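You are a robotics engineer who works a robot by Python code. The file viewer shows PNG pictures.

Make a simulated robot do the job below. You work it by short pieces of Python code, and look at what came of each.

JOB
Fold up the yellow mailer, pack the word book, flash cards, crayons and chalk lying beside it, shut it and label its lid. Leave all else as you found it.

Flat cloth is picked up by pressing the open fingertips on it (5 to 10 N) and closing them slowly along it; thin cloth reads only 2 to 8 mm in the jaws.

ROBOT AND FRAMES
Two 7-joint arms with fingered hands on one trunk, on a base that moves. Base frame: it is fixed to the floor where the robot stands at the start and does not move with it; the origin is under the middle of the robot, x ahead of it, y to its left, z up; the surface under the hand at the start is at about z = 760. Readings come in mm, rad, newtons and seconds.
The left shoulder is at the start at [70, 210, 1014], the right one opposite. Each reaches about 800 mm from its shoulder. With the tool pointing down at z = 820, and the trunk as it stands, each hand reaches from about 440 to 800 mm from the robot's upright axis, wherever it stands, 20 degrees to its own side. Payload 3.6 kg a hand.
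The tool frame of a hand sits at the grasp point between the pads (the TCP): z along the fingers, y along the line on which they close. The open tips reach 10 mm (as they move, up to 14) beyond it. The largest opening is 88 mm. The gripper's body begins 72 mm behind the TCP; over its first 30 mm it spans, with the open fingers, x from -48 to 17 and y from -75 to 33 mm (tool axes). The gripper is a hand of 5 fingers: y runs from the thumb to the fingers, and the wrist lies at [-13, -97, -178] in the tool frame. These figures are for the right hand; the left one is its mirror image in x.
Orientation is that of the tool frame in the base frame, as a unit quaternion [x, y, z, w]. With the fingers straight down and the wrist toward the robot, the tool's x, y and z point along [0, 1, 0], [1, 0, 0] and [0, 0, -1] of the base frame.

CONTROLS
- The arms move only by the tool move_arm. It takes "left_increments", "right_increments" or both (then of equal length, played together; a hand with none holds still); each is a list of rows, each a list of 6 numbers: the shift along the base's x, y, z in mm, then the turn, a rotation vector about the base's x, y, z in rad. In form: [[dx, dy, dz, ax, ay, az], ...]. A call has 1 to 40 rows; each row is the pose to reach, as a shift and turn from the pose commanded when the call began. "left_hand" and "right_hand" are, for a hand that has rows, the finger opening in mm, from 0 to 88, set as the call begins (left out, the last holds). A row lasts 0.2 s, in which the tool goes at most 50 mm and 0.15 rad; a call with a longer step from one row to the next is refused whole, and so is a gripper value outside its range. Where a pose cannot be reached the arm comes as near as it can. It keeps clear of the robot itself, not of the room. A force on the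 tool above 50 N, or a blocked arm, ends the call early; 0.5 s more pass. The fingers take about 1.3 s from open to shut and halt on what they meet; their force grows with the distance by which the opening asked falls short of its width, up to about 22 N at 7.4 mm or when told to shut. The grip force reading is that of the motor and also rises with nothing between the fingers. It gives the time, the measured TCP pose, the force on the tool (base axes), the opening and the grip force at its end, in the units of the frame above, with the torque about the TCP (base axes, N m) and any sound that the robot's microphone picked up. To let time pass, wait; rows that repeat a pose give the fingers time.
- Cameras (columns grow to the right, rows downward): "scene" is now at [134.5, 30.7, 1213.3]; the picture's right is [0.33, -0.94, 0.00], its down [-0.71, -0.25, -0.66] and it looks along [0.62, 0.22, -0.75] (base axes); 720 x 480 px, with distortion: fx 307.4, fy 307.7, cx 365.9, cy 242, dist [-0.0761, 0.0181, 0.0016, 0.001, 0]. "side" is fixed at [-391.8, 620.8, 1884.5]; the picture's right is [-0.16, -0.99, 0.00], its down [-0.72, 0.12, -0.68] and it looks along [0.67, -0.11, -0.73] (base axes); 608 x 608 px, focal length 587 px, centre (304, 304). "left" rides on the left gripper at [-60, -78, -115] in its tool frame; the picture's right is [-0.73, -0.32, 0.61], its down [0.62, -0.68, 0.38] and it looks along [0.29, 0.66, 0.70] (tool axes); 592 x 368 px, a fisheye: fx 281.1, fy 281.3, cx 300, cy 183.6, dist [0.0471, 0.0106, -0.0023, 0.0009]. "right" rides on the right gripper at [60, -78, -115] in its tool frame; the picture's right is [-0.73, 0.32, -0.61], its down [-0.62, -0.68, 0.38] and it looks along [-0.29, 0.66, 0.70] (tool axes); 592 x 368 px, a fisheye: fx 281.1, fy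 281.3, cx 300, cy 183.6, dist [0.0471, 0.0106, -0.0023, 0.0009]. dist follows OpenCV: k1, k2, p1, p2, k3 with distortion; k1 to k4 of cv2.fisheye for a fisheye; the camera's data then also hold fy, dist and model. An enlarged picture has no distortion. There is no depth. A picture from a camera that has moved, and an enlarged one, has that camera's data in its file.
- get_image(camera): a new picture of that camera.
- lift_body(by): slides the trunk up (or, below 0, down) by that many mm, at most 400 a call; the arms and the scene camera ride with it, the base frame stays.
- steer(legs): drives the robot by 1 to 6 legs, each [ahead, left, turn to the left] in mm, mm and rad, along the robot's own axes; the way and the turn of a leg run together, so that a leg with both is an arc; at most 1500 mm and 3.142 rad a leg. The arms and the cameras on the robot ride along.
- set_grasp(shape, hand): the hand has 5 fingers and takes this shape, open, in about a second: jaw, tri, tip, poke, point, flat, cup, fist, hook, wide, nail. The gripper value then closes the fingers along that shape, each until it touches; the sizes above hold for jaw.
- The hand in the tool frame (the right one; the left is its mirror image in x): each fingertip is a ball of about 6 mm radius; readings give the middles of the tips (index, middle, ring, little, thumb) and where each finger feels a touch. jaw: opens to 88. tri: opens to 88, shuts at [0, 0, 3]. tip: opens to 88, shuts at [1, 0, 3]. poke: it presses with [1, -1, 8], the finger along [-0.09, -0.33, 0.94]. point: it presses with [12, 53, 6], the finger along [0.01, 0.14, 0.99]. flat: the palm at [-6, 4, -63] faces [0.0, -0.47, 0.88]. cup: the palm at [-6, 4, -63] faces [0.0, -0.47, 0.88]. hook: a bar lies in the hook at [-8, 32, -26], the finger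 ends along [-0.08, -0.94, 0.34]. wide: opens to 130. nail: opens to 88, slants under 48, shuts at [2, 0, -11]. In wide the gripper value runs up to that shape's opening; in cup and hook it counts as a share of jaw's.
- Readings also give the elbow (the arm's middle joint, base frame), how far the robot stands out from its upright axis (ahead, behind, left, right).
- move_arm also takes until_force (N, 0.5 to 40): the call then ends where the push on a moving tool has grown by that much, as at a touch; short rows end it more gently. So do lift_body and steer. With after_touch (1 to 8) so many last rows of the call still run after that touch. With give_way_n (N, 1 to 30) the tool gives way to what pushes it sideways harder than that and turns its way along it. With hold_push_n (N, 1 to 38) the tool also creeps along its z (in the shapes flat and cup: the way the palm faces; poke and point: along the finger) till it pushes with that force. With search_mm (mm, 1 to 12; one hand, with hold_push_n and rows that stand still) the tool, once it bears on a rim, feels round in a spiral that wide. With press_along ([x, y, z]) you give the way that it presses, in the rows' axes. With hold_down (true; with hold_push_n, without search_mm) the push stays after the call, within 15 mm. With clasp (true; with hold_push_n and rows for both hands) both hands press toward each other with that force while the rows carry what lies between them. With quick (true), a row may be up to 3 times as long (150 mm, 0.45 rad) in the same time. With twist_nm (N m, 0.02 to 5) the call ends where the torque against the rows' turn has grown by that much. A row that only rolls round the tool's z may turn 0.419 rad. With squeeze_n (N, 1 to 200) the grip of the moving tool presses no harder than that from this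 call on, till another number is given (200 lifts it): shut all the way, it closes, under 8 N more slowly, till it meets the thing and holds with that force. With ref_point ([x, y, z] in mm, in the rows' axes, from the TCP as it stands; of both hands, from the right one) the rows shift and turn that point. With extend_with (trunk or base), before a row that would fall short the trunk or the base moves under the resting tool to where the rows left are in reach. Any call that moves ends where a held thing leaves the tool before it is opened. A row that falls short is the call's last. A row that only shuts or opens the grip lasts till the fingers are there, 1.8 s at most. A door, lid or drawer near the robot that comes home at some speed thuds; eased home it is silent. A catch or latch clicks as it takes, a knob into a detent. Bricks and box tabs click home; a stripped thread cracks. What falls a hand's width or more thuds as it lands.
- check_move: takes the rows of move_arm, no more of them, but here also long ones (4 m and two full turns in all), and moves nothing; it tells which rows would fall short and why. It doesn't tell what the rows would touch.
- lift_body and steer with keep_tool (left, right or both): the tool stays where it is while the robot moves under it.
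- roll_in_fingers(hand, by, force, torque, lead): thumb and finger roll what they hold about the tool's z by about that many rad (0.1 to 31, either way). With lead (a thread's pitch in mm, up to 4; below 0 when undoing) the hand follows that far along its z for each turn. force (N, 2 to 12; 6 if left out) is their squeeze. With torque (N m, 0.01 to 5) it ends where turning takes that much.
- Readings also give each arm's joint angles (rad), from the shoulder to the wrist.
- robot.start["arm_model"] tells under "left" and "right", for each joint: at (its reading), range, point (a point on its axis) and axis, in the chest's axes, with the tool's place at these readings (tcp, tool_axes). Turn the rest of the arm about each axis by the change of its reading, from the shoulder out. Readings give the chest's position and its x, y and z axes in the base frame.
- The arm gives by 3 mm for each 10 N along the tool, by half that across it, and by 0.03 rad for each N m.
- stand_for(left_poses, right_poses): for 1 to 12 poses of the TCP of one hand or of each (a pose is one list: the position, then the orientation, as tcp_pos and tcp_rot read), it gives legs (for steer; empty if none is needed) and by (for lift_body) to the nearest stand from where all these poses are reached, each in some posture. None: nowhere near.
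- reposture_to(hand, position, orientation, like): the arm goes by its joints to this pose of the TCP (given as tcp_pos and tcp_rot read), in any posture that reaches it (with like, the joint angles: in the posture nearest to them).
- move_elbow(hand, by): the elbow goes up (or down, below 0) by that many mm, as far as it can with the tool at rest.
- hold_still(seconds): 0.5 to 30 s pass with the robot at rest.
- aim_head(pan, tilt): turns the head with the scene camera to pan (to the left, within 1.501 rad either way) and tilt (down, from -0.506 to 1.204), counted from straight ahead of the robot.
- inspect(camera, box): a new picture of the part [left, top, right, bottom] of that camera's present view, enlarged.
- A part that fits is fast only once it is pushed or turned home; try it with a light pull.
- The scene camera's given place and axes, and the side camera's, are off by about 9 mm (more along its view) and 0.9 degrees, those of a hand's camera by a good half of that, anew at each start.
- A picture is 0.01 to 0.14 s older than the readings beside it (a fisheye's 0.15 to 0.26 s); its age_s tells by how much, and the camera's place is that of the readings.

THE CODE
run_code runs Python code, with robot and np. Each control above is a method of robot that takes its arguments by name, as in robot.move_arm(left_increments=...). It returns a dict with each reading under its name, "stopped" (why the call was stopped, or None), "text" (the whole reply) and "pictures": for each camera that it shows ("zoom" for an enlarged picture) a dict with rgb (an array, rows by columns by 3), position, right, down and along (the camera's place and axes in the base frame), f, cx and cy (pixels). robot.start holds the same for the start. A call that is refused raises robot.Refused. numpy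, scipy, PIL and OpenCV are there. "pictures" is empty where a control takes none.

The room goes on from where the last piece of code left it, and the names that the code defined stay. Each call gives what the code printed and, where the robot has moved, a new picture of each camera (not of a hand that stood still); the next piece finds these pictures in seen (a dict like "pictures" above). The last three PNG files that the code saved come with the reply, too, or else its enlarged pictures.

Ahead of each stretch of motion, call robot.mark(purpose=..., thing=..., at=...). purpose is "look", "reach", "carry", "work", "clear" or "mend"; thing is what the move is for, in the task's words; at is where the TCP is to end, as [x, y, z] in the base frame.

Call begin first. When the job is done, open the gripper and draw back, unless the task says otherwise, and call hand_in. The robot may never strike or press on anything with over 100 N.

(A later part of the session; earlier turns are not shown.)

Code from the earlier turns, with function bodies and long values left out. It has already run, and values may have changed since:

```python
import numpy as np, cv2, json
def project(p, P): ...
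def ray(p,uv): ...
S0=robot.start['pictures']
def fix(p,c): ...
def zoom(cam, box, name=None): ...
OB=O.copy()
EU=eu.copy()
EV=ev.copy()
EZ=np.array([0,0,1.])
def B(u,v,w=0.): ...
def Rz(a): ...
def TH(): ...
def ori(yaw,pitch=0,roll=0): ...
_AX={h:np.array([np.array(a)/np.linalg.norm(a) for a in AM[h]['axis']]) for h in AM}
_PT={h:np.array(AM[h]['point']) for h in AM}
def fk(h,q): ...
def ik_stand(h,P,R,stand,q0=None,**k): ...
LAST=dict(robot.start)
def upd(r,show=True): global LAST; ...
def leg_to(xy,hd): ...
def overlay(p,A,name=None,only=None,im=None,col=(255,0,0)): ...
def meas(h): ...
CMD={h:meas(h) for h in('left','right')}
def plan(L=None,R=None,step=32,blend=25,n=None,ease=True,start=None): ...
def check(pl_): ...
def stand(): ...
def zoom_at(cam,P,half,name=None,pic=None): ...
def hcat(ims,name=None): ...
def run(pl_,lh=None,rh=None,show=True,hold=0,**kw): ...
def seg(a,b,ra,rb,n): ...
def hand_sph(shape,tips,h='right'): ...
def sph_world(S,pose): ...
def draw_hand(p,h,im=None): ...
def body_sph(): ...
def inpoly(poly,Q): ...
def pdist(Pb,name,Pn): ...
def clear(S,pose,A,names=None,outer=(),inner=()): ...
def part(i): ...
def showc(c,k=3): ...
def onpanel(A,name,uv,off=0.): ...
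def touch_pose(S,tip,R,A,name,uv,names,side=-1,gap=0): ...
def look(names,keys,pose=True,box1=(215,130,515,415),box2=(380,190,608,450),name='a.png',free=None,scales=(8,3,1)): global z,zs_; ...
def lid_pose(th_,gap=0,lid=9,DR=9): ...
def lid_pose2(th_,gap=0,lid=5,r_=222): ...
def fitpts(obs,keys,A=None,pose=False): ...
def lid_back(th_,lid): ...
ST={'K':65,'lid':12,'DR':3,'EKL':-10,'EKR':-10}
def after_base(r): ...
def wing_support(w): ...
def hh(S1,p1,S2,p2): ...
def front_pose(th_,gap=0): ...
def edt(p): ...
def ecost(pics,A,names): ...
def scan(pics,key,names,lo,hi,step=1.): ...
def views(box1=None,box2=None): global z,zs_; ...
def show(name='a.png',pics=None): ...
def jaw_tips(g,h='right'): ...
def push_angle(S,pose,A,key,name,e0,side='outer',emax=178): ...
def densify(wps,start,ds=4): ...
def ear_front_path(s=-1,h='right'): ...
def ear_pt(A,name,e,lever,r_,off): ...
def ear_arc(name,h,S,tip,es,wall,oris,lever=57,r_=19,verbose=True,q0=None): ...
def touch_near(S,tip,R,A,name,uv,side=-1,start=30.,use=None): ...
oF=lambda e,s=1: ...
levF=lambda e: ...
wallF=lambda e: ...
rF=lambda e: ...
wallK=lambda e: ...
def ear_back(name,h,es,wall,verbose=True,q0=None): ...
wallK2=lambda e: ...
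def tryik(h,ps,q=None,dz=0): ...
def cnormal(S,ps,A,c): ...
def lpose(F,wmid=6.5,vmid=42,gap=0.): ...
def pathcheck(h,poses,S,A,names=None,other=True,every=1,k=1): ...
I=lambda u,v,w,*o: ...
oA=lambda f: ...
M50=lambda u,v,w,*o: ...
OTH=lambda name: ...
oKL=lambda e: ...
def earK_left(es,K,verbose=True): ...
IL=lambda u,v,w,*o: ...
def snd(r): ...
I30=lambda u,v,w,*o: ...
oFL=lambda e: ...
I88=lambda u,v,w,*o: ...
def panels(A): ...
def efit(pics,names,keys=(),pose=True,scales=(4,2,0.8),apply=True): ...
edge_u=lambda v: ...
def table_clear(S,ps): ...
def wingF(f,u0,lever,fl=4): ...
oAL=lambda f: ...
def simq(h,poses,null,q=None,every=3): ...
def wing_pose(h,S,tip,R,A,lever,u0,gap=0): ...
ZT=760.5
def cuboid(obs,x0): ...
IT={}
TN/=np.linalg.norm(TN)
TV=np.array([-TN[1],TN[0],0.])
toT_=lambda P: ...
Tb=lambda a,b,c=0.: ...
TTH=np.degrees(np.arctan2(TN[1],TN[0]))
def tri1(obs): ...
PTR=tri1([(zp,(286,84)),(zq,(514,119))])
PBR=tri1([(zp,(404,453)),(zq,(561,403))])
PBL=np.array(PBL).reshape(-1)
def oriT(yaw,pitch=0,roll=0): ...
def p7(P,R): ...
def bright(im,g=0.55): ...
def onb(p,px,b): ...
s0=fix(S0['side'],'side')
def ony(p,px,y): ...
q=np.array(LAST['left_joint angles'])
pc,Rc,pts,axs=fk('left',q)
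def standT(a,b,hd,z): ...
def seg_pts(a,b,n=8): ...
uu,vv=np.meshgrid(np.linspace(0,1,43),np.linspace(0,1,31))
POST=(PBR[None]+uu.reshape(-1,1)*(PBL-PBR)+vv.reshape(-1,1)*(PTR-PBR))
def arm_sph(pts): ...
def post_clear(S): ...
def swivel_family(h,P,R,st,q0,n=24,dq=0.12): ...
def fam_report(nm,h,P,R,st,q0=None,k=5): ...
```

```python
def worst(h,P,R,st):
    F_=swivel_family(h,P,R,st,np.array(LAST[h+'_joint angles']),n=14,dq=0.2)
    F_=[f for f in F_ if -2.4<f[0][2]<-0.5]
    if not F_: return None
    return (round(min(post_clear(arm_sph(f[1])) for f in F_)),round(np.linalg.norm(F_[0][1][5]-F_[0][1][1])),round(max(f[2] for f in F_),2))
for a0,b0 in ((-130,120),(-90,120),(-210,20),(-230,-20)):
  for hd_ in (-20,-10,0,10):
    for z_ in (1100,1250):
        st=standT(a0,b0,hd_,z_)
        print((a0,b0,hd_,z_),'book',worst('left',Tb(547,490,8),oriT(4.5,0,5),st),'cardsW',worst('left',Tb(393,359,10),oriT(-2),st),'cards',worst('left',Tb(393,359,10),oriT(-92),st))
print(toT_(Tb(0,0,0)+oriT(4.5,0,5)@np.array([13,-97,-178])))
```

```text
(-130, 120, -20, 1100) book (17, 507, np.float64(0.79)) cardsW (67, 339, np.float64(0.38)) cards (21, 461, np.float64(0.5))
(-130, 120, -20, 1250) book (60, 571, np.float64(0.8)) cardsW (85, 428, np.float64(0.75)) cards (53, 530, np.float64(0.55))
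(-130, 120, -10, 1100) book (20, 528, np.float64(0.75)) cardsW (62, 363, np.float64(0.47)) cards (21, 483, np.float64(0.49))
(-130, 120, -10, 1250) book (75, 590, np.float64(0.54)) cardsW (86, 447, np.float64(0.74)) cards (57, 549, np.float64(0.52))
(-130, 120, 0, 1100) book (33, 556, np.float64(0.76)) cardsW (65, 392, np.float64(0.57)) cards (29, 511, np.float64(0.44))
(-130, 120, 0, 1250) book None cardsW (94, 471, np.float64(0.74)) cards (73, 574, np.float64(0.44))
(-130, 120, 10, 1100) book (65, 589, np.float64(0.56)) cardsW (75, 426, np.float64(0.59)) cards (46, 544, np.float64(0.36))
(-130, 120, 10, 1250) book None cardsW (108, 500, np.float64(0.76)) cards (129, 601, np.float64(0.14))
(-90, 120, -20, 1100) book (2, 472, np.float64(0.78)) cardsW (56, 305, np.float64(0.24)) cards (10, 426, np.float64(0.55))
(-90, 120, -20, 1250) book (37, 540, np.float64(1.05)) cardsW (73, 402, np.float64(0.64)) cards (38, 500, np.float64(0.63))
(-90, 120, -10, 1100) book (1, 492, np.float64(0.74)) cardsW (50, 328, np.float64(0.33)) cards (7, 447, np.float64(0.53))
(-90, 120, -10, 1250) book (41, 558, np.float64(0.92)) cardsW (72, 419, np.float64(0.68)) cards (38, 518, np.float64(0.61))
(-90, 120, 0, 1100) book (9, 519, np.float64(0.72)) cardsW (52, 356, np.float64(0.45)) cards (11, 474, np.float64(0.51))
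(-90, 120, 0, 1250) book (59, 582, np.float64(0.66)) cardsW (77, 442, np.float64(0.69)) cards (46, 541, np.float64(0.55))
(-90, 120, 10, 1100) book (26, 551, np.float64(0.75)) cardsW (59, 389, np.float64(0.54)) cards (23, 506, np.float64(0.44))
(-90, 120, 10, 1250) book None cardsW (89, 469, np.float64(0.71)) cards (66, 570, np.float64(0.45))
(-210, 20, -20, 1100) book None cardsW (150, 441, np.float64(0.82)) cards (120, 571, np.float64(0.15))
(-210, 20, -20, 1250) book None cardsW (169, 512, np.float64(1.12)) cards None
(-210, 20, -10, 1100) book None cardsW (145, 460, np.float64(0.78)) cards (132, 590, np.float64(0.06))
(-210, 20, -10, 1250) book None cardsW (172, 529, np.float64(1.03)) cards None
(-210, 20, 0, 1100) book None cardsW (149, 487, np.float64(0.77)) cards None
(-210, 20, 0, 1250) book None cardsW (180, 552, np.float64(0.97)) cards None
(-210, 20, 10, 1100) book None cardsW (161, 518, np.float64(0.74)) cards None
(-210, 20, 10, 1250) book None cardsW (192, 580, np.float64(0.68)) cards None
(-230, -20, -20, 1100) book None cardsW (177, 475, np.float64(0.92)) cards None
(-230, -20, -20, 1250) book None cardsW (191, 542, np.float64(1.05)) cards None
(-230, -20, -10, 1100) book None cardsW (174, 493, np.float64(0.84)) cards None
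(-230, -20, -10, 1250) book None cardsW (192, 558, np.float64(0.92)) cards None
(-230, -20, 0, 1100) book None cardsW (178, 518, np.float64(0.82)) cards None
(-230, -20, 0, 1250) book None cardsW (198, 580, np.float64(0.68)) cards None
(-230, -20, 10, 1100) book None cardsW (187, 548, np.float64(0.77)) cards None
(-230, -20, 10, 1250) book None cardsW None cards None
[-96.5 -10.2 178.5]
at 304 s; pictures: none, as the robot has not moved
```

```python
for st_,bx in [((-130,130,-15,1235),(195,60,-4)),((-130,130,-15,1235),(195,80,-10))]:
    st=standT(*st_); print('== stand',st_,bx)
    fam_report('book','left',Tb(547,490,8),oriT(4.5,0,0),st,k=4)
    fam_report('book up','left',Tb(500,450,60),oriT(4.5,0,0),st,k=4)
    fam_report('cards','left',Tb(393,352,10),oriT(-2),st,k=4)
    fam_report('mid','left',Tb(200,300,130),oriT(-5),st,k=4)
    fam_report('box high','left',Tb(*bx[:2],110),oriT(bx[2]),st,k=4)
    fam_report('box','left',Tb(*bx[:2],10),oriT(bx[2]),st,k=4)
    fam_report('crayons','left',Tb(122,390,10),oriT(-10),st,k=4)
```

```text
== stand (-130, 130, -15, 1235) (195, 60, -4)
book dist 573
     [1.3, 0.8, -2.5, 0.8, 2.5, -0.0, -0.0] m0.02 elbow [249.0, 461.0, 396.0] poster 92
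     [1.0, 0.9, -1.7, 0.8, 1.4, -0.3, 0.5] m0.77 elbow [214.0, 491.0, 360.0] poster 51
     [0.5, 0.7, -0.2, 0.8, 0.7, -0.7, 0.0] m0.73 elbow [173.0, 460.0, 275.0] poster 73
     [0.7, 0.2, 1.1, 0.8, -0.2, -0.9, -0.8] m0.56 elbow [214.0, 340.0, 266.0] poster 158
book up dist 497
     [1.6, 1.0, -2.5, 1.4, 0.6, -0.3, 1.7] m0.07 elbow [219.0, 519.0, 457.0] poster 100
     [0.8, 1.2, -1.3, 1.4, 0.8, -0.6, 1.0] m0.81 elbow [164.0, 549.0, 379.0] poster 49
     [0.2, 0.7, -0.1, 1.4, 0.5, -1.0, 0.3] m0.44 elbow [112.0, 490.0, 254.0] poster 80
     [0.5, 0.0, 0.9, 1.4, -0.1, -1.2, -0.6] m0.24 elbow [160.0, 293.0, 219.0] poster 156
cards dist 424
     [1.5, 1.0, -2.5, 1.8, 0.1, -0.7, 2.1] m0.06 elbow [225.0, 508.0, 434.0] poster 106
     [0.5, 1.2, -1.2, 1.8, 0.2, -0.8, 1.4] m0.64 elbow [138.0, 553.0, 349.0] poster 81
     [-0.1, 0.6, -0.1, 1.8, 0.3, -1.0, 0.5] m0.44 elbow [25.0, 474.0, 214.0] poster 149
     [0.2, -0.3, 0.8, 1.8, 0.0, -1.1, -0.7] m0.07 elbow [46.0, 217.0, 188.0] poster 214
mid NO
box high dist 320
     [-0.4, -0.3, -0.6, 2.2, -0.8, -1.4, 0.4] m0.06 elbow [-135.0, 234.0, 205.0] poster 421
     [-0.5, -0.4, -0.6, 2.2, -0.8, -1.3, 0.4] m0.02 elbow [-148.0, 219.0, 216.0] poster 421
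box dist 387
     [-0.2, 0.1, -0.8, 1.9, -0.6, -1.4, 1.0] m0.04 elbow [-43.0, 334.0, 170.0] poster 324
     [-0.3, -0.0, -0.7, 1.9, -0.7, -1.3, 0.9] m0.13 elbow [-76.0, 313.0, 174.0] poster 361
     [-0.4, -0.2, -0.5, 1.9, -0.7, -1.1, 0.7] m0.23 elbow [-120.0, 273.0, 190.0] poster 418
     [-0.5, -0.4, -0.4, 1.9, -0.8, -1.0, 0.5] m0.03 elbow [-152.0, 227.0, 216.0] poster 421
crayons dist 308
     [0.9, 1.4, -2.5, 2.3, -0.7, -1.1, 2.3] m0.06 elbow [110.0, 590.0, 411.0] poster 156
     [0.3, 1.4, -1.8, 2.3, -0.7, -1.0, 2.2] m0.25 elbow [78.0, 602.0, 411.0] poster 172
     [-0.5, 1.4, -1.0, 2.3, -0.7, -1.0, 2.1] m0.25 elbow [51.0, 609.0, 410.0] poster 187
     [-1.1, 1.2, -0.3, 2.3, -0.7, -0.8, 1.8] m0.04 elbow [-19.0, 613.0, 402.0] poster 218
== stand (-130, 130, -15, 1235) (195, 80, -10)
book dist 573
     [1.3, 0.8, -2.5, 0.8, 2.5, -0.0, -0.0] m0.02 elbow [249.0, 461.0, 396.0] poster 92
     [1.0, 0.9, -1.7, 0.8, 1.4, -0.3, 0.5] m0.77 elbow [214.0, 491.0, 360.0] poster 51
     [0.5, 0.7, -0.2, 0.8, 0.7, -0.7, 0.0] m0.73 elbow [173.0, 460.0, 275.0] poster 73
     [0.7, 0.2, 1.1, 0.8, -0.2, -0.9, -0.8] m0.56 elbow [214.0, 340.0, 266.0] poster 158
book up dist 497
     [1.6, 1.0, -2.5, 1.4, 0.6, -0.3, 1.7] m0.07 elbow [219.0, 519.0, 457.0] poster 100
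     [0.8, 1.2, -1.3, 1.4, 0.8, -0.6, 1.0] m0.81 elbow [164.0, 549.0, 379.0] poster 49
     [0.2, 0.7, -0.1, 1.4, 0.5, -1.0, 0.3] m0.44 elbow [112.0, 490.0, 254.0] poster 80
     [0.5, 0.0, 0.9, 1.4, -0.1, -1.2, -0.6] m0.24 elbow [160.0, 293.0, 219.0] poster 156
cards dist 424
     [1.5, 1.0, -2.5, 1.8, 0.1, -0.7, 2.1] m0.06 elbow [225.0, 508.0, 434.0] poster 106
     [0.5, 1.2, -1.2, 1.8, 0.2, -0.8, 1.4] m0.64 elbow [138.0, 553.0, 349.0] poster 81
     [-0.1, 0.6, -0.1, 1.8, 0.3, -1.0, 0.5] m0.44 elbow [25.0, 474.0, 214.0] poster 149
     [0.2, -0.3, 0.8, 1.8, 0.0, -1.1, -0.7] m0.07 elbow [46.0, 217.0, 188.0] poster 214
mid NO
box high dist 299
     [-0.4, -0.2, -0.6, 2.3, -0.7, -1.4, 0.4] m0.02 elbow [-124.0, 269.0, 192.0] poster 419
     [-0.5, -0.3, -0.5, 2.3, -0.7, -1.3, 0.3] m0.07 elbow [-138.0, 253.0, 202.0] poster 421
     [-0.5, -0.3, -0.5, 2.3, -0.7, -1.3, 0.2] m0.08 elbow [-151.0, 236.0, 212.0] poster 421
box dist 370
     [-0.1, 0.3, -0.9, 2.0, -0.5, -1.4, 1.0] m0.04 elbow [-8.0, 380.0, 174.0] poster 270
     [-0.3, 0.1, -0.7, 2.0, -0.5, -1.3, 0.8] m0.14 elbow [-60.0, 352.0, 174.0] poster 322
     [-0.4, -0.1, -0.5, 2.0, -0.6, -1.1, 0.6] m0.31 elbow [-121.0, 299.0, 188.0] poster 403
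     [-0.6, -0.4, -0.3, 2.0, -0.6, -0.9, 0.3] m0.04 elbow [-161.0, 234.0, 219.0] poster 421
crayons dist 308
     [0.9, 1.4, -2.5, 2.3, -0.7, -1.1, 2.3] m0.06 elbow [110.0, 590.0, 411.0] poster 156
     [0.3, 1.4, -1.8, 2.3, -0.7, -1.0, 2.2] m0.25 elbow [78.0, 602.0, 411.0] poster 172
     [-0.5, 1.4, -1.0, 2.3, -0.7, -1.0, 2.1] m0.25 elbow [51.0, 609.0, 410.0] poster 187
     [-1.1, 1.2, -0.3, 2.3, -0.7, -0.8, 1.8] m0.04 elbow [-19.0, 613.0, 402.0] poster 218
at 304 s; pictures: none, as the robot has not moved
```

```python
GRIP0={h:meas(h) for h in('left','right')}; BOX0=(OB.copy(),EU.copy(),EV.copy())
for h in('left','right'):
    p,Rm=meas(h); f=np.array(LAST[h+'_mean force']); CMD[h]=(p-EZ*0.3*f[2],Rm)
robot.mark(purpose='carry',thing='yellow mailer',at=[float(x) for x in Tb(330,160,14)])
pl_=plan(L=[(GRIP0['left'][0]+EZ*10,CMD['left'][1])],R=[(GRIP0['right'][0]+EZ*11,CMD['right'][1])],n=5)
r=run(pl_,hold=1); snd(r)
for h in('left','right'): print(h,meas(h)[0]-GRIP0[h][0],LAST[h+'_force'],LAST[h+'_finger_gap'],LAST[h+'_grip_force'])
```

```text
t=305.7 stop=None
 left B[ -2.8 122.4  16.5] F[-1.4 -2.5 -0.8] gap 8.5 gf 8.3 q[0.8, 0.77, -1.27, 1.63, 1.53, -0.91, -0.94]
 right B[  -8.3 -125.3   14.1] F[0.3 2.7 0.6] gap 13.2 gf 7.7 q[0.62, 0.74, -1.02, 1.62, 1.46, -1.05, -1.05]
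 {'left_touch': [[-4.6, 16.8, 2.8], [8.7, 16.5, 3.1], [23.3, 15.9, -0.4], [41.0, 14.1, -58.6], [0.2, 6.0, 2.4]], 'right_touch': [[5.4, 11.8, 1.8], None, [-23.8, 11.4, 0.3], None, [0.2, 2.8, 1.3]]}
   left off target [ 3.6 -2.7 -5.5] rot 0.036
   right off target [ 0.5 -4.5 -6.7] rot 0.025
left [ 4.2 -1.6  4.5] [-0.6, -2.8, -0.8] 8.5 8.3
right [ 1.7 -4.2  4.3] [-0.5, 2.7, 0.6] 13.2 7.7
at 306 s; pictures: scene, right, left, side
```

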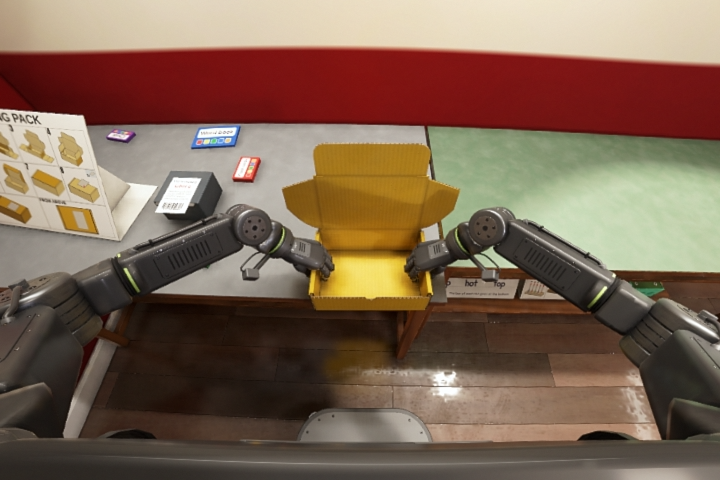

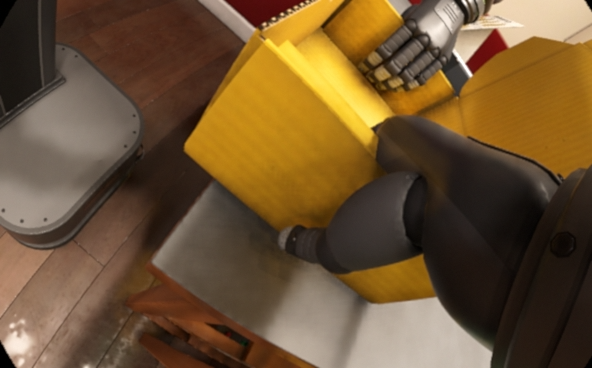

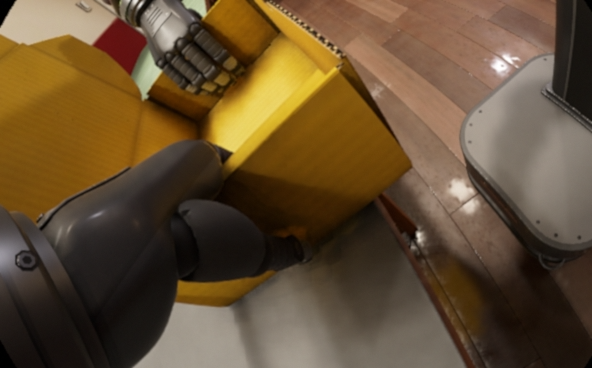

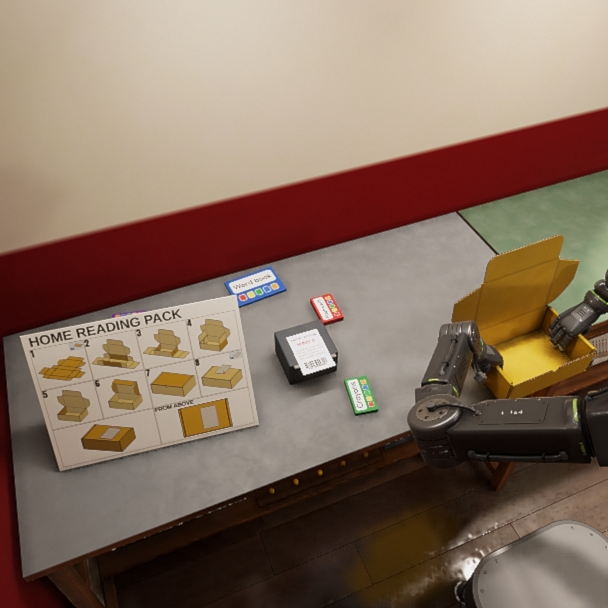

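```python
st_before=(np.array(LAST['robot x, y, heading']),)
r=robot.lift_body(by=30); after_base(r)
lg=leg_to(Tb(-130,130),np.radians(TTH-12)); print(lg)
r=robot.steer(legs=[lg]); after_base(r); print(snd(r))
x,y,hd=LAST['robot x, y, heading']; print('axis',toT_([x,y,ZT]),np.degrees(hd)-TTH,LAST['chest position'])
for h in('left','right'): print(h,toT_(meas(h)[0]),toT_(LAST[h+'_elbow']))
```

```text
t=306.8 stop=None
 left B[ -3.1 122.8  46.3] F[-1.  -2.5 -0.4] gap 7.7 gf 8.1 q[0.8, 0.77, -1.27, 1.64, 1.53, -0.92, -0.93]
 right B[  -7.9 -123.7   44.4] F[ 0.9  2.  -0.9] gap 12.7 gf 7.2 q[0.63, 0.75, -1.02, 1.62, 1.47, -1.05, -1.04]
 {'left_touch': [[-5.0, 15.9, 1.7], [9.0, 15.7, 3.0], [22.7, 16.0, 0.8], [41.6, 14.9, -58.7], [0.9, 6.0, 1.3]], 'right_touch': [[5.8, 11.1, 1.7], None, None, None, [-0.5, 1.5, 1.9]]}
[255.6616292807567, 153.81056792887125, -0.22909072371522632]
t=309.3 stop=None
 left B[283.1 140.5  46.8] F[-1.4 -1.3 -0.8] gap 7.7 gf 7.7 q[0.8, 0.77, -1.27, 1.64, 1.53, -0.92, -0.94]
 right B[ 223.2 -100.3   42.8] F[1.4 0.8 0.2] gap 10.8 gf 6.9 q[0.63, 0.75, -1.02, 1.62, 1.47, -1.05, -1.04]
 {'left_touch': [[-4.8, 15.9, 3.2], [9.5, 15.9, 2.6], [24.1, 16.0, 0.0], [40.8, 14.2, -57.7], [1.3, 5.8, 2.2]], 'right_touch': [[4.4, 10.9, 2.1], None, None, None, [0.4, 1.9, 1.4]]}
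[]
axis [-130.5  132.1    0. ] -11.994801914015786 [171.6, 49.8, 1228.2]
left [328.4 149.9  48.5] [197.7 470.4 307.8]
right [276.6 -92.7  44.5] [   6.9 -309.4  282.1]
at 309 s; pictures: scene, right, left, side
```

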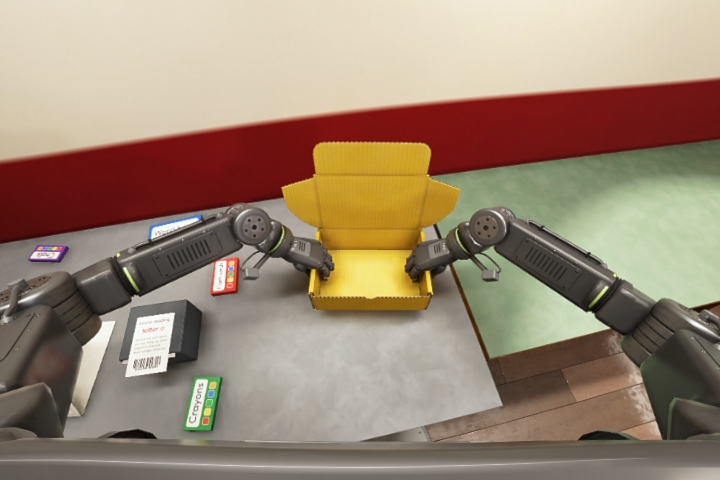

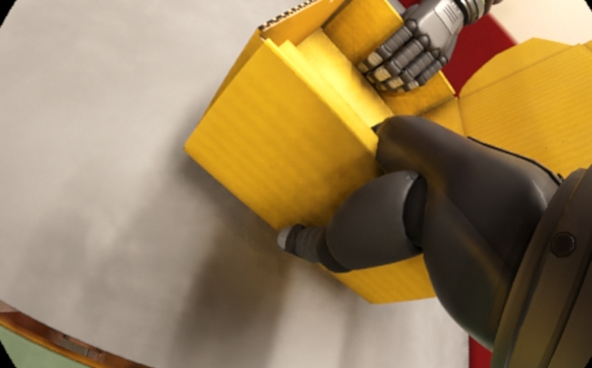

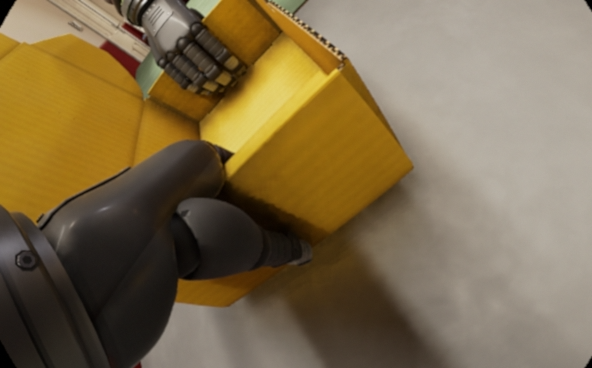

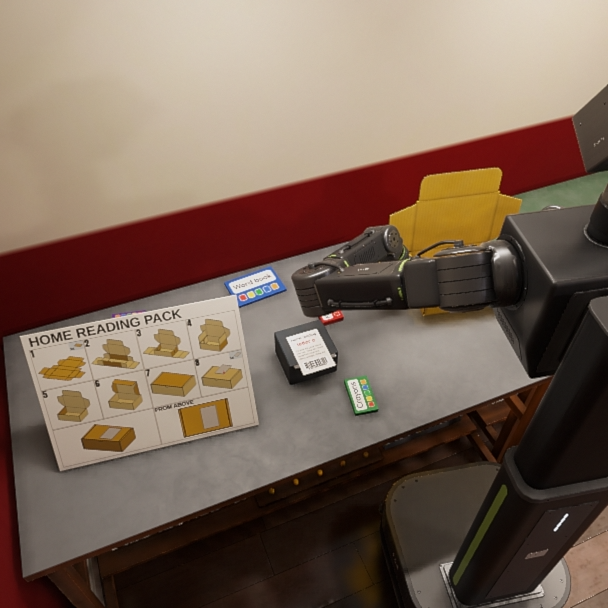

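```python
dxy=8*TN+28*TV
pL,RL_=meas('left'); pR,RR_=meas('right')
tL_=pL+dxy; tL_[2]=GRIP0['left'][0][2]+0.5; tR_=pR+dxy; tR_[2]=GRIP0['right'][0][2]+0.5
pl_=plan(L=[(pL+dxy*0.9-EZ*18,RL_),(tL_,RL_)],R=[(pR+dxy*0.9-EZ*17,RR_),(tR_,RR_)],n=6,blend=8)
r=run(pl_,hold=1,show=False); print(r['stopped'],snd(r))
for h in('left','right'): print(h,toT_(meas(h)[0]),LAST[h+'_force'],LAST[h+'_finger_gap'])
# carry the box frame along with the hands
def frame_from(pl,pr):
    v=pl-pr; v[2]=0; v/=np.linalg.norm(v); return (pl+pr)/2,np.arctan2(v[1],v[0])
m0,a0=frame_from(GRIP0['left'][0]+[4.2,-1.6,0],GRIP0['right'][0]+[1.7,-4.2,0]); m1,a1=frame_from(meas('left')[0],meas('right')[0])
Rd=Rz(a1-a0); OBn=m1+Rd@(BOX0[0]-m0); OBn[2]=BOX0[0][2]
print(toT_(OBn),np.degrees(a1-a0))
```

```text
None []
left [336.6 176.6  16.7] [-2.3, 0.9, 5.4] 7.7
right [283.8 -65.1  14.8] [0.6, -1.5, 0.1] 10.7
[316.   56.1   1.7] -12.977886319563147
at 311 s; pictures: scene, right, left, side
```

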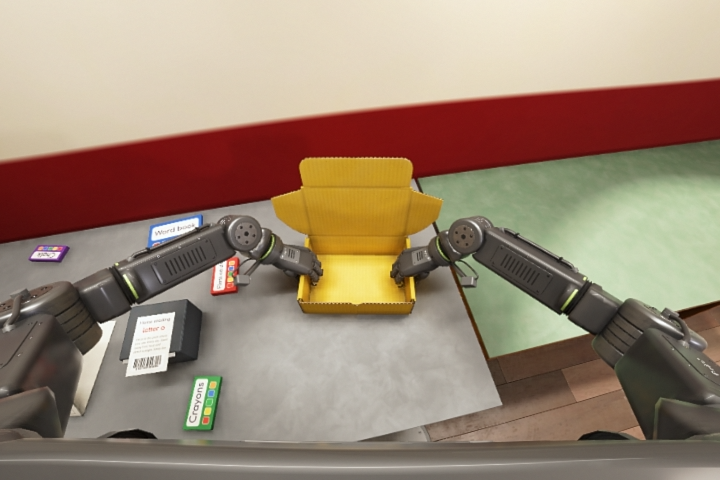

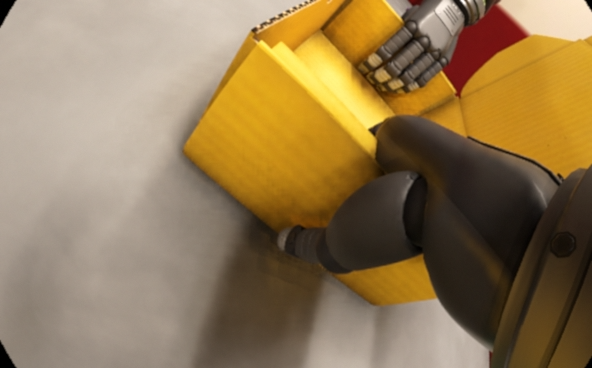

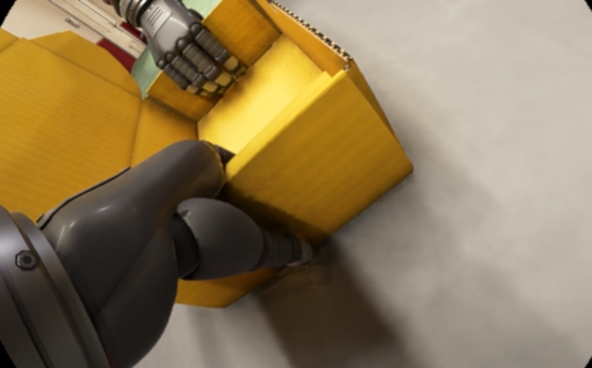

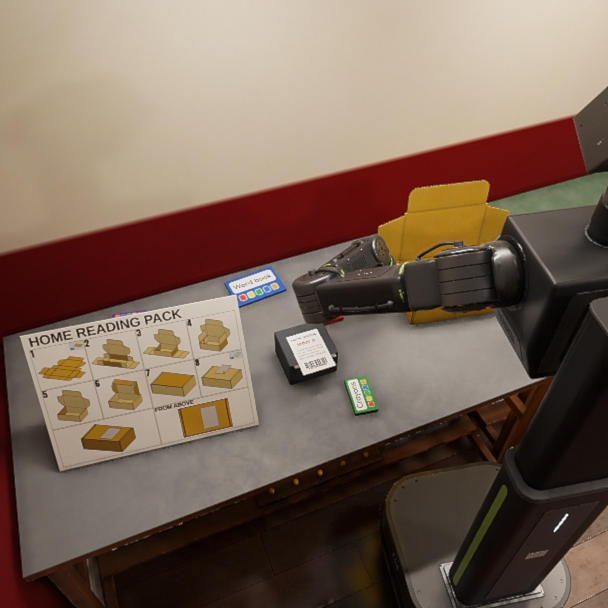

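```python
OB=OBn.copy(); EU=Rd@BOX0[1]; EV=Rd@BOX0[2]
V=[zoom_at('scene',B(0,0,90),95)]
efit(V,['K','F','lid','T','DL','DR'],keys=('K','lid','F'),pose=True)
print(toT_(OB),np.degrees(TH())-TTH)
hcat([overlay(V[0],ST)],'c3_fit1.png')
def Rb(a,l,c):
    x,y,hd=LAST['robot x, y, heading']; return np.r_[np.array([x,y])+Rz(hd)[:2,:2]@[a,l],ZT+c]
def oriR(yaw,pitch=0,roll=0): return ori(yaw+np.degrees(LAST['robot x, y, heading'][2]-TH()),pitch,roll)
pL,RL_=CMD['left']; pR,RR_=CMD['right']
wL=[(pL+EZ*95,RL_),(B(-15,215,118),ori(-55)),(Tb(400,400,110),oriT(-15)),(Tb(510,490,62),oriT(4.5))]
wR=[(pR+EZ*95,RR_),(B(-40,-190,135),ori(75)),(Rb(360,-280,165),oriR(45))]
pl_=plan(L=wL,R=wR,step=30,blend=30)
print(len(pl_['left']))
qs=simq('left',pl_['left'],0.05)
for i in range(0,len(qs),3):
    pts=ik_stand('left',*pl_['left'][i],stand(),qs[i],it=3,null=0)[4]; print(i,toT_(pl_['left'][i][0]),'elbow',toT_(pts[3]),'poster %.0f'%post_clear(arm_sph(pts)))
simq('right',pl_['right'],0.05)
SL40=hand_sph('jaw',jaw_tips(40,'left'),'left'); SR40=hand_sph('jaw',jaw_tips(40),'right')
pathcheck('left',pl_['left'][:14],SL40,ST,other=False,every=2); pathcheck('right',pl_['right'][:18],SR40,ST,other=False,every=2)
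check(pl_)
```

```text
efit {'du': 0.53, 'dv': -3.42, 'dth': -1.68, 'K': 85.28, 'lid': 0.28, 'F': 85.57} inliers 181/236
[315.8  52.6   1.7] -12.740213678029038
28
null 0.05 min|q6| 0.57 q4max 1.95 q5 0.8..1.6 q7 -1.1..0.8 end [0.7, 1.1, -1.1, 1.2, 0.9, -0.6, 0.6]
0 [336.4 177.9  24.1] elbow [187.5 474.6 303.6] poster 117
3 [336.4 178.   84.4] elbow [195.  492.7 334.3] poster 109
6 [340.7 209.1 112.9] elbow [177.2 528.1 360.3] poster 101
9 [346.8 252.7 118.1] elbow [146.7 560.7 379.6] poster 93
12 [359.9 295.1 117.6] elbow [124.  579.5 394.8] poster 94
15 [375.9 337.  114.6] elbow [108.9 589.7 404.8] poster 98
18 [391.9 379.  111.5] elbow [ 99.7 595.1 410.4] poster 98
21 [431.4 425.7  96.3] elbow [108.4 588.  396.7] poster 73
24 [484.1 468.8  73.3] elbow [133.2 565.6 369.6] poster 45
27 [510. 490.  62.] elbow [149.2 548.9 355.9] poster 36
null 0.05 min|q6| 0.54 q4max 2.30 q5 1.2..1.6 q7 -1.1..-0.0 end [0.7, 1.6, -1.2, 2.3, 1.2, -0.5, -0.0]
0 [ -7.6 126.7  22.4] SL-palm10 -5 @(27,200) 
2 [ -7.6 126.7  57.6] IL-little6 4 @(29,205) 
4 [ -8.  131.7 102.4] SL-middle6 18 @(3,200) 
6 [-10.2 158.1 111.2] SL-index6 29 @(-9,194) 
8 [-12.7 187.3 114.7] DL-little4 46 @(217,173) 
10 [-14.  216.7 117.3] DL-ring3 57 @(217,173) 
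12 [-10.5 246.3 115.9] DL-middle3 70 @(217,173) 
13 [ -8.4 261.1 114.9] DL-middle3 81 @(217,173) 
0 [  -4.6 -121.4   15.1] SR-palm11 -5 @(27,-198) 
2 [  -4.6 -121.4   32.1] SR-palm0 7 @(-7,-200) 
4 [  -4.6 -121.4   58.3] IR-index6 10 @(-10,-219) 
6 [  -5.  -122.1   85.5] IR-index6 11 @(-11,-200) 
8 [  -9.6 -131.   105.7] SR-middle6 22 @(-0,-200) 
10 [ -19.2 -149.7  117.6] SR-middle6 33 @(-8,-194) 
12 [ -30.4 -171.4  126.9] SR-index6 49 @(-31,-194) 
14 [ -40.8 -192.2  134.9] SR-index6 68 @(-39,-194) 
16 [ -50.2 -212.   140.9] WR-index6 86 @(-46,-194) 
17 [ -54.7 -221.6  143.4] DR-little4 95 @(243,-173) 
check: every row is in reach
left fingertips at the last pose, as now bent (base frame): [[717.0, 559.0, 820.0], [712.0, 573.0, 820.0], [708.0, 586.0, 823.0], [705.0, 599.0, 834.0], [697.0, 560.0, 821.0]]
right fingertips at the last pose, as now bent (base frame): [[540.0, -199.0, 925.0], [552.0, -208.0, 924.0], [561.0, -217.0, 928.0], [571.0, -226.0, 937.0], [531.0, -215.0, 925.0]]
at 311 s; pictures: scene, side, c3_fit1.png
```

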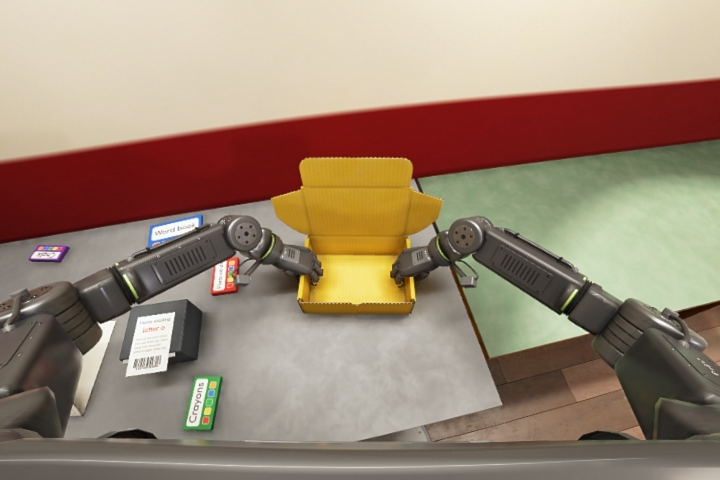

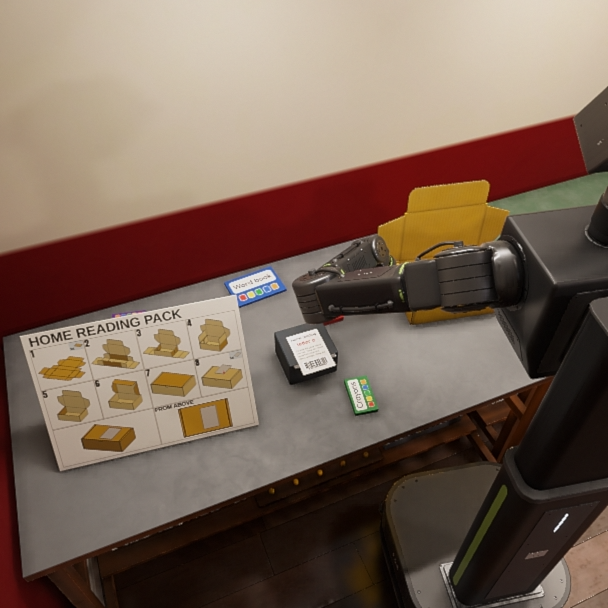

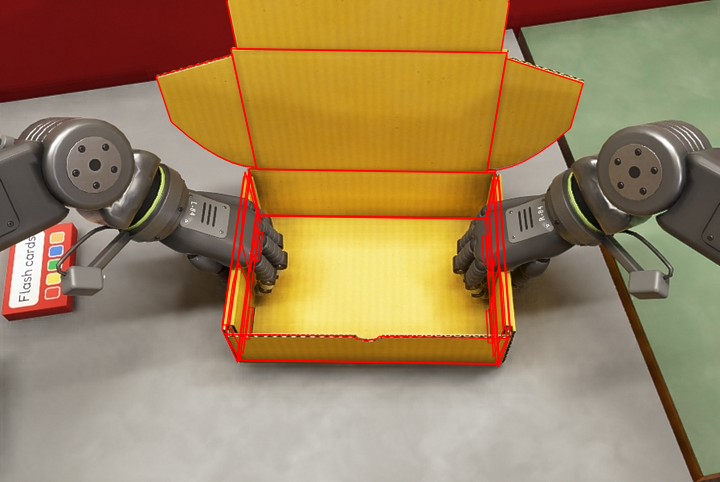

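```python
wL=[(pL+EZ*95,RL_),(B(-15,215,118),ori(-55)),(Tb(390,360,108),oriT(-15)),(Tb(440,410,92),oriT(4.5))]
pl_=plan(L=wL,R=wR,step=30,blend=30)
pl_={h:[(CMD[h][0]+EZ*1,CMD[h][1])]*2+ps for h,ps in pl_.items()}
robot.mark(purpose='clear',thing='yellow mailer',at=[float(x) for x in pL+EZ*95])
r=run({h:ps[:8] for h,ps in pl_.items()},lh=42,rh=42,show=False,squeeze_n=200) if False else None
robot.mark(purpose='reach',thing='word book',at=[float(x) for x in wL[-1][0]])
r=run(pl_,lh=42,rh=42,squeeze_n=200)
def armnow(h):
    q=np.array(LAST[h+'_joint angles']); cp,hd=stand(); pts=cp+fk(h,q)[2]@Rz(hd).T
    print(h,'tcp',toT_(meas(h)[0]),'elbow',toT_(LAST[h+'_elbow']),'poster %.0f'%post_clear(arm_sph(pts)),'chest z',cp[2]); return pts
armnow('left'); armnow('right'); print(snd(r))
```

```text
t=317.9 stop=None
 left B[ 38.5 376.9  90. ] F[-0.2 -0.6  0. ] gap 42.4 gf 0.0 q[0.56, 1.24, -1.0, 1.8, 0.59, -0.87, 1.12]
 right B[ -94.1 -297.   165.9] F[-0.  -0.3 -0.1] gap 42.5 gf 0.1 q[0.31, 1.65, -0.84, 2.33, 1.23, -0.5, 0.01]
   left off target [-3.8  0.9 -0.3] rot 0.007
   right off target [-4.7 -0.8  2.6] rot 0.005
left tcp [436.5 411.7  91.7] elbow [118.  580.7 368.4] poster 78 chest z 1227.9
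right tcp [ 158.6 -216.3  167.6] elbow [-151.7 -399.   474.4] poster 785 chest z 1227.9
[]
at 318 s; pictures: scene, right, left, side
```

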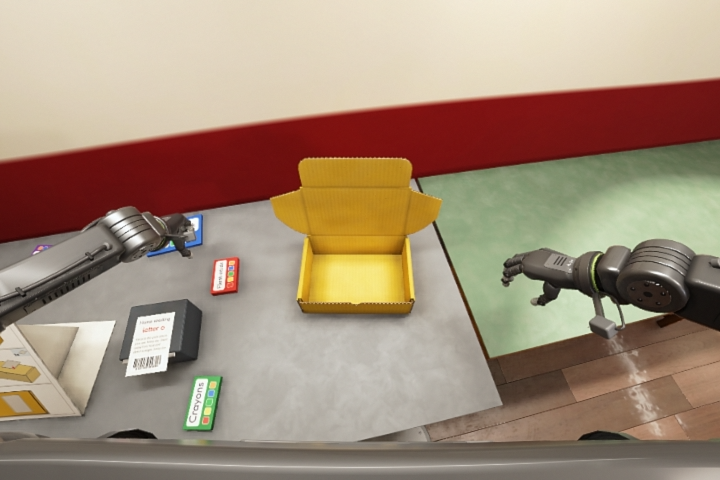

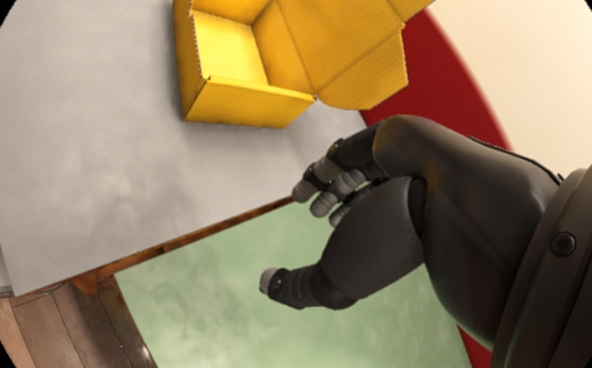

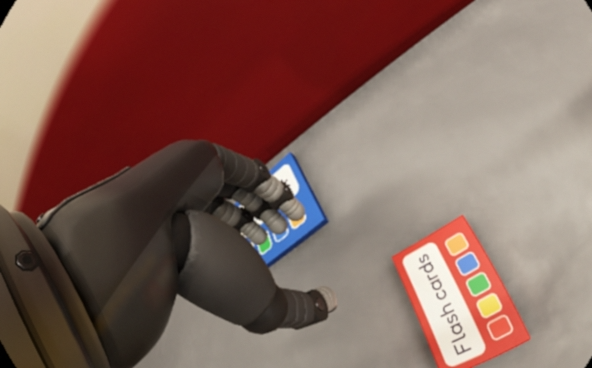

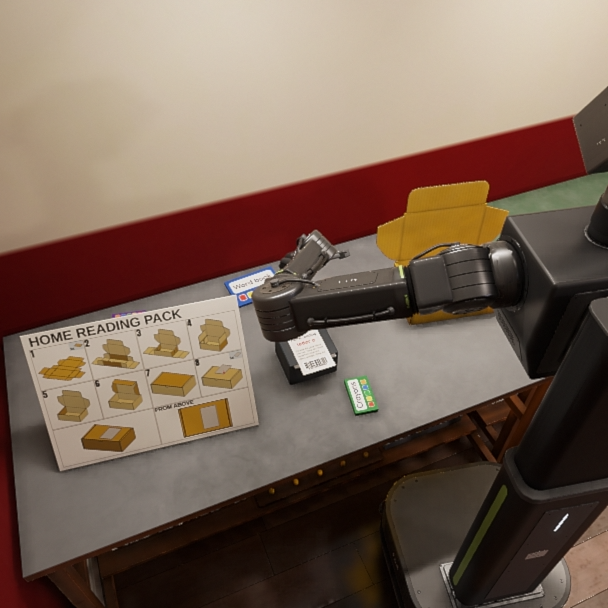

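```python
r=robot.set_grasp(shape='wide',hand='left'); upd(r,False); print(LAST['left_fingertips'],LAST['left_finger_gap'])
def item_corners(x,z0=None):
    z0=ZT if z0 is None else z0
    return np.array([np.r_[x[:2],z0]+Rz(np.radians(x[2]))@np.array([sa*x[3]/2,sb*x[4]/2,t*x[5]]) for t in(0,1) for sa,sb in((1,1),(1,-1),(-1,-1),(-1,1))])
def draw_item(p,x,im=None,col=(255,0,255),z0=None):
    im=np.ascontiguousarray(p['rgb']).copy() if im is None else im
    C_=item_corners(x,z0)
    for i,j in [(4,5),(5,6),(6,7),(7,4),(0,4),(1,5),(2,6),(3,7)]:
        uv=project(p,seg_pts(C_[i],C_[j],6))
        if np.abs(uv).max()<5000: cv2.polylines(im,[np.round((uv-0.5)*16).astype(np.int32)],False,col,1,cv2.LINE_AA,4)
    return im
zb1=zoom_at('left',np.r_[IT['book'][:2],ZT],75); zb2=zoom_at('left',np.r_[IT['cards'][:2],ZT],95); zb3=zoom_at('scene',np.r_[IT['book'][:2],ZT]*0.5+np.r_[IT['cards'][:2],ZT]*0.5,55)
hcat([draw_item(zb1,IT['book']),draw_item(zb2,IT['cards'])],'c3_b1.png')
hcat([draw_item(zb3,IT['cards'],draw_item(zb3,IT['book']))],'c3_b2.png')
```

```text
[[-5.1, 69.0, -10.7], [8.3, 68.4, -9.9], [22.2, 67.2, -10.7], [37.9, 63.2, -29.1], [1.5, -70.2, -11.2]] 127.9
at 319 s; pictures: scene, left, side, c3_b1.png, c3_b2.png
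```

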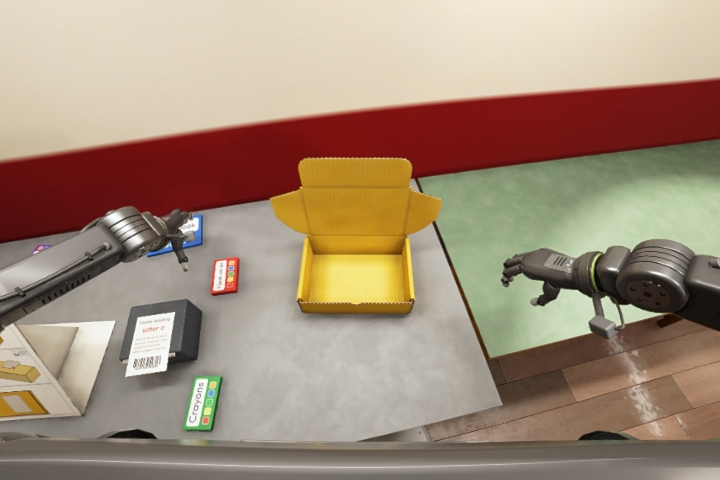

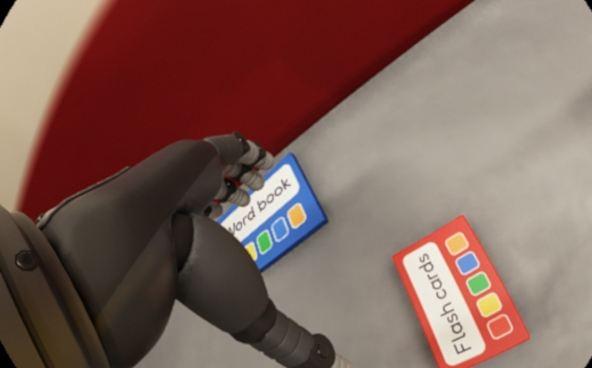

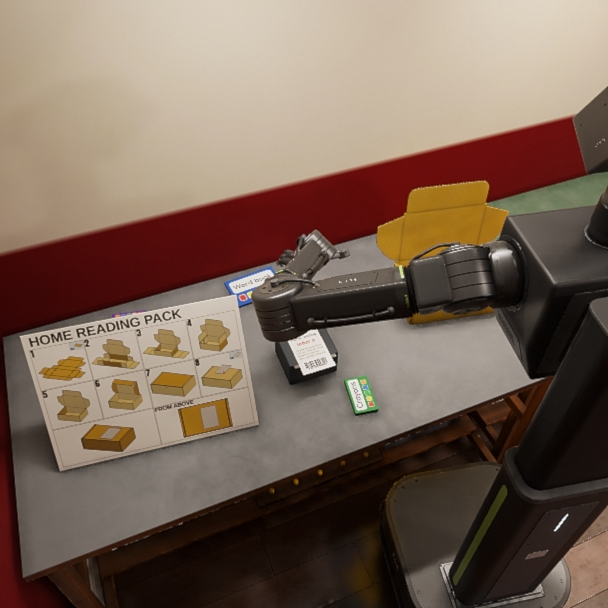

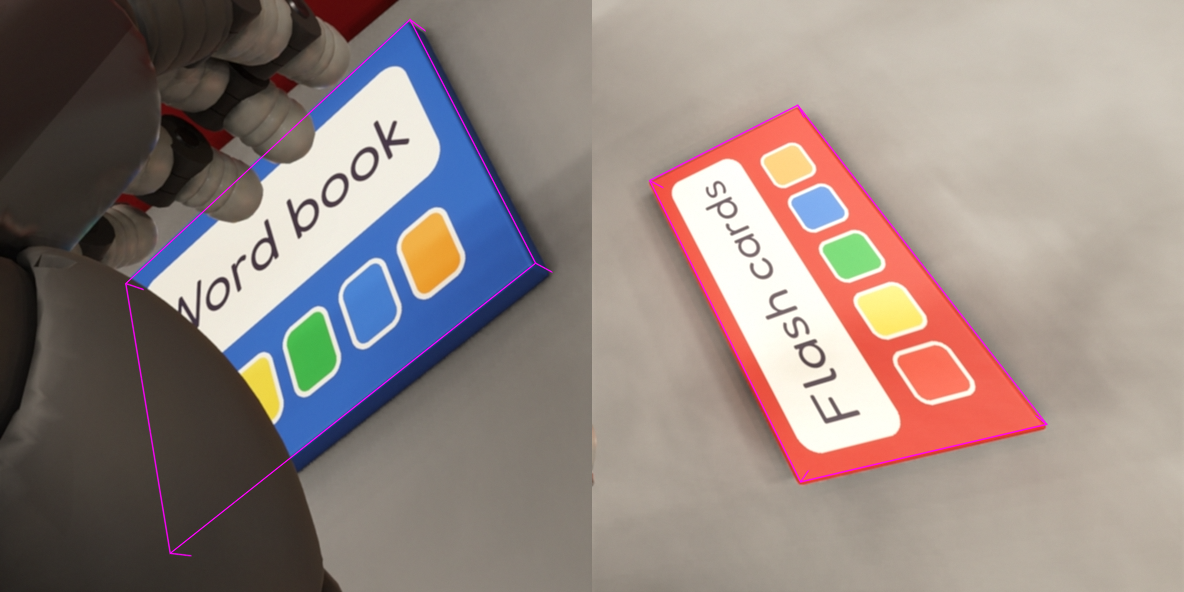

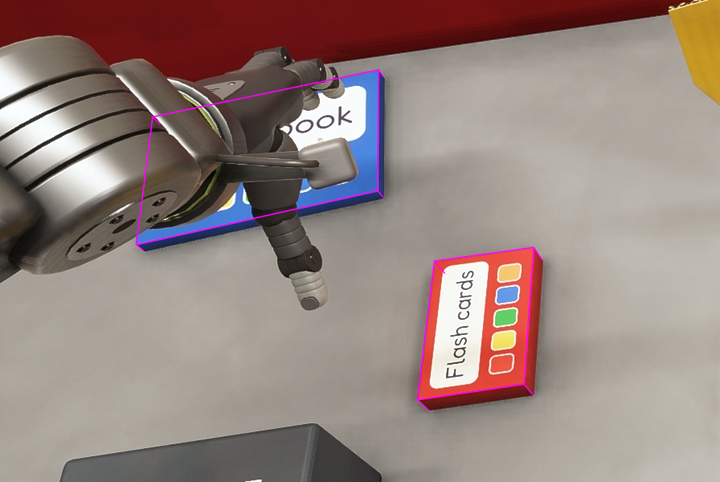

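```python
zw=zoom('left',[240,40,420,220])
im=bright(zw['rgb'],0.6).copy()
for a_,col in((624,(0,255,0)),(610,(0,0,255))):
    uv=project(zw,np.array([Tb(a_,b) for b in np.linspace(250,520,12)])); 
    for u_ in uv: cv2.circle(im,(int(u_[0]),int(u_[1])),2,col,-1)
zw2=zoom('scene',[400,160,460,200]); 
hcat([im,bright(zw2['rgb'],0.6)],'c3_wall.png')
```

```text
at 319 s; pictures: c3_wall.png
```

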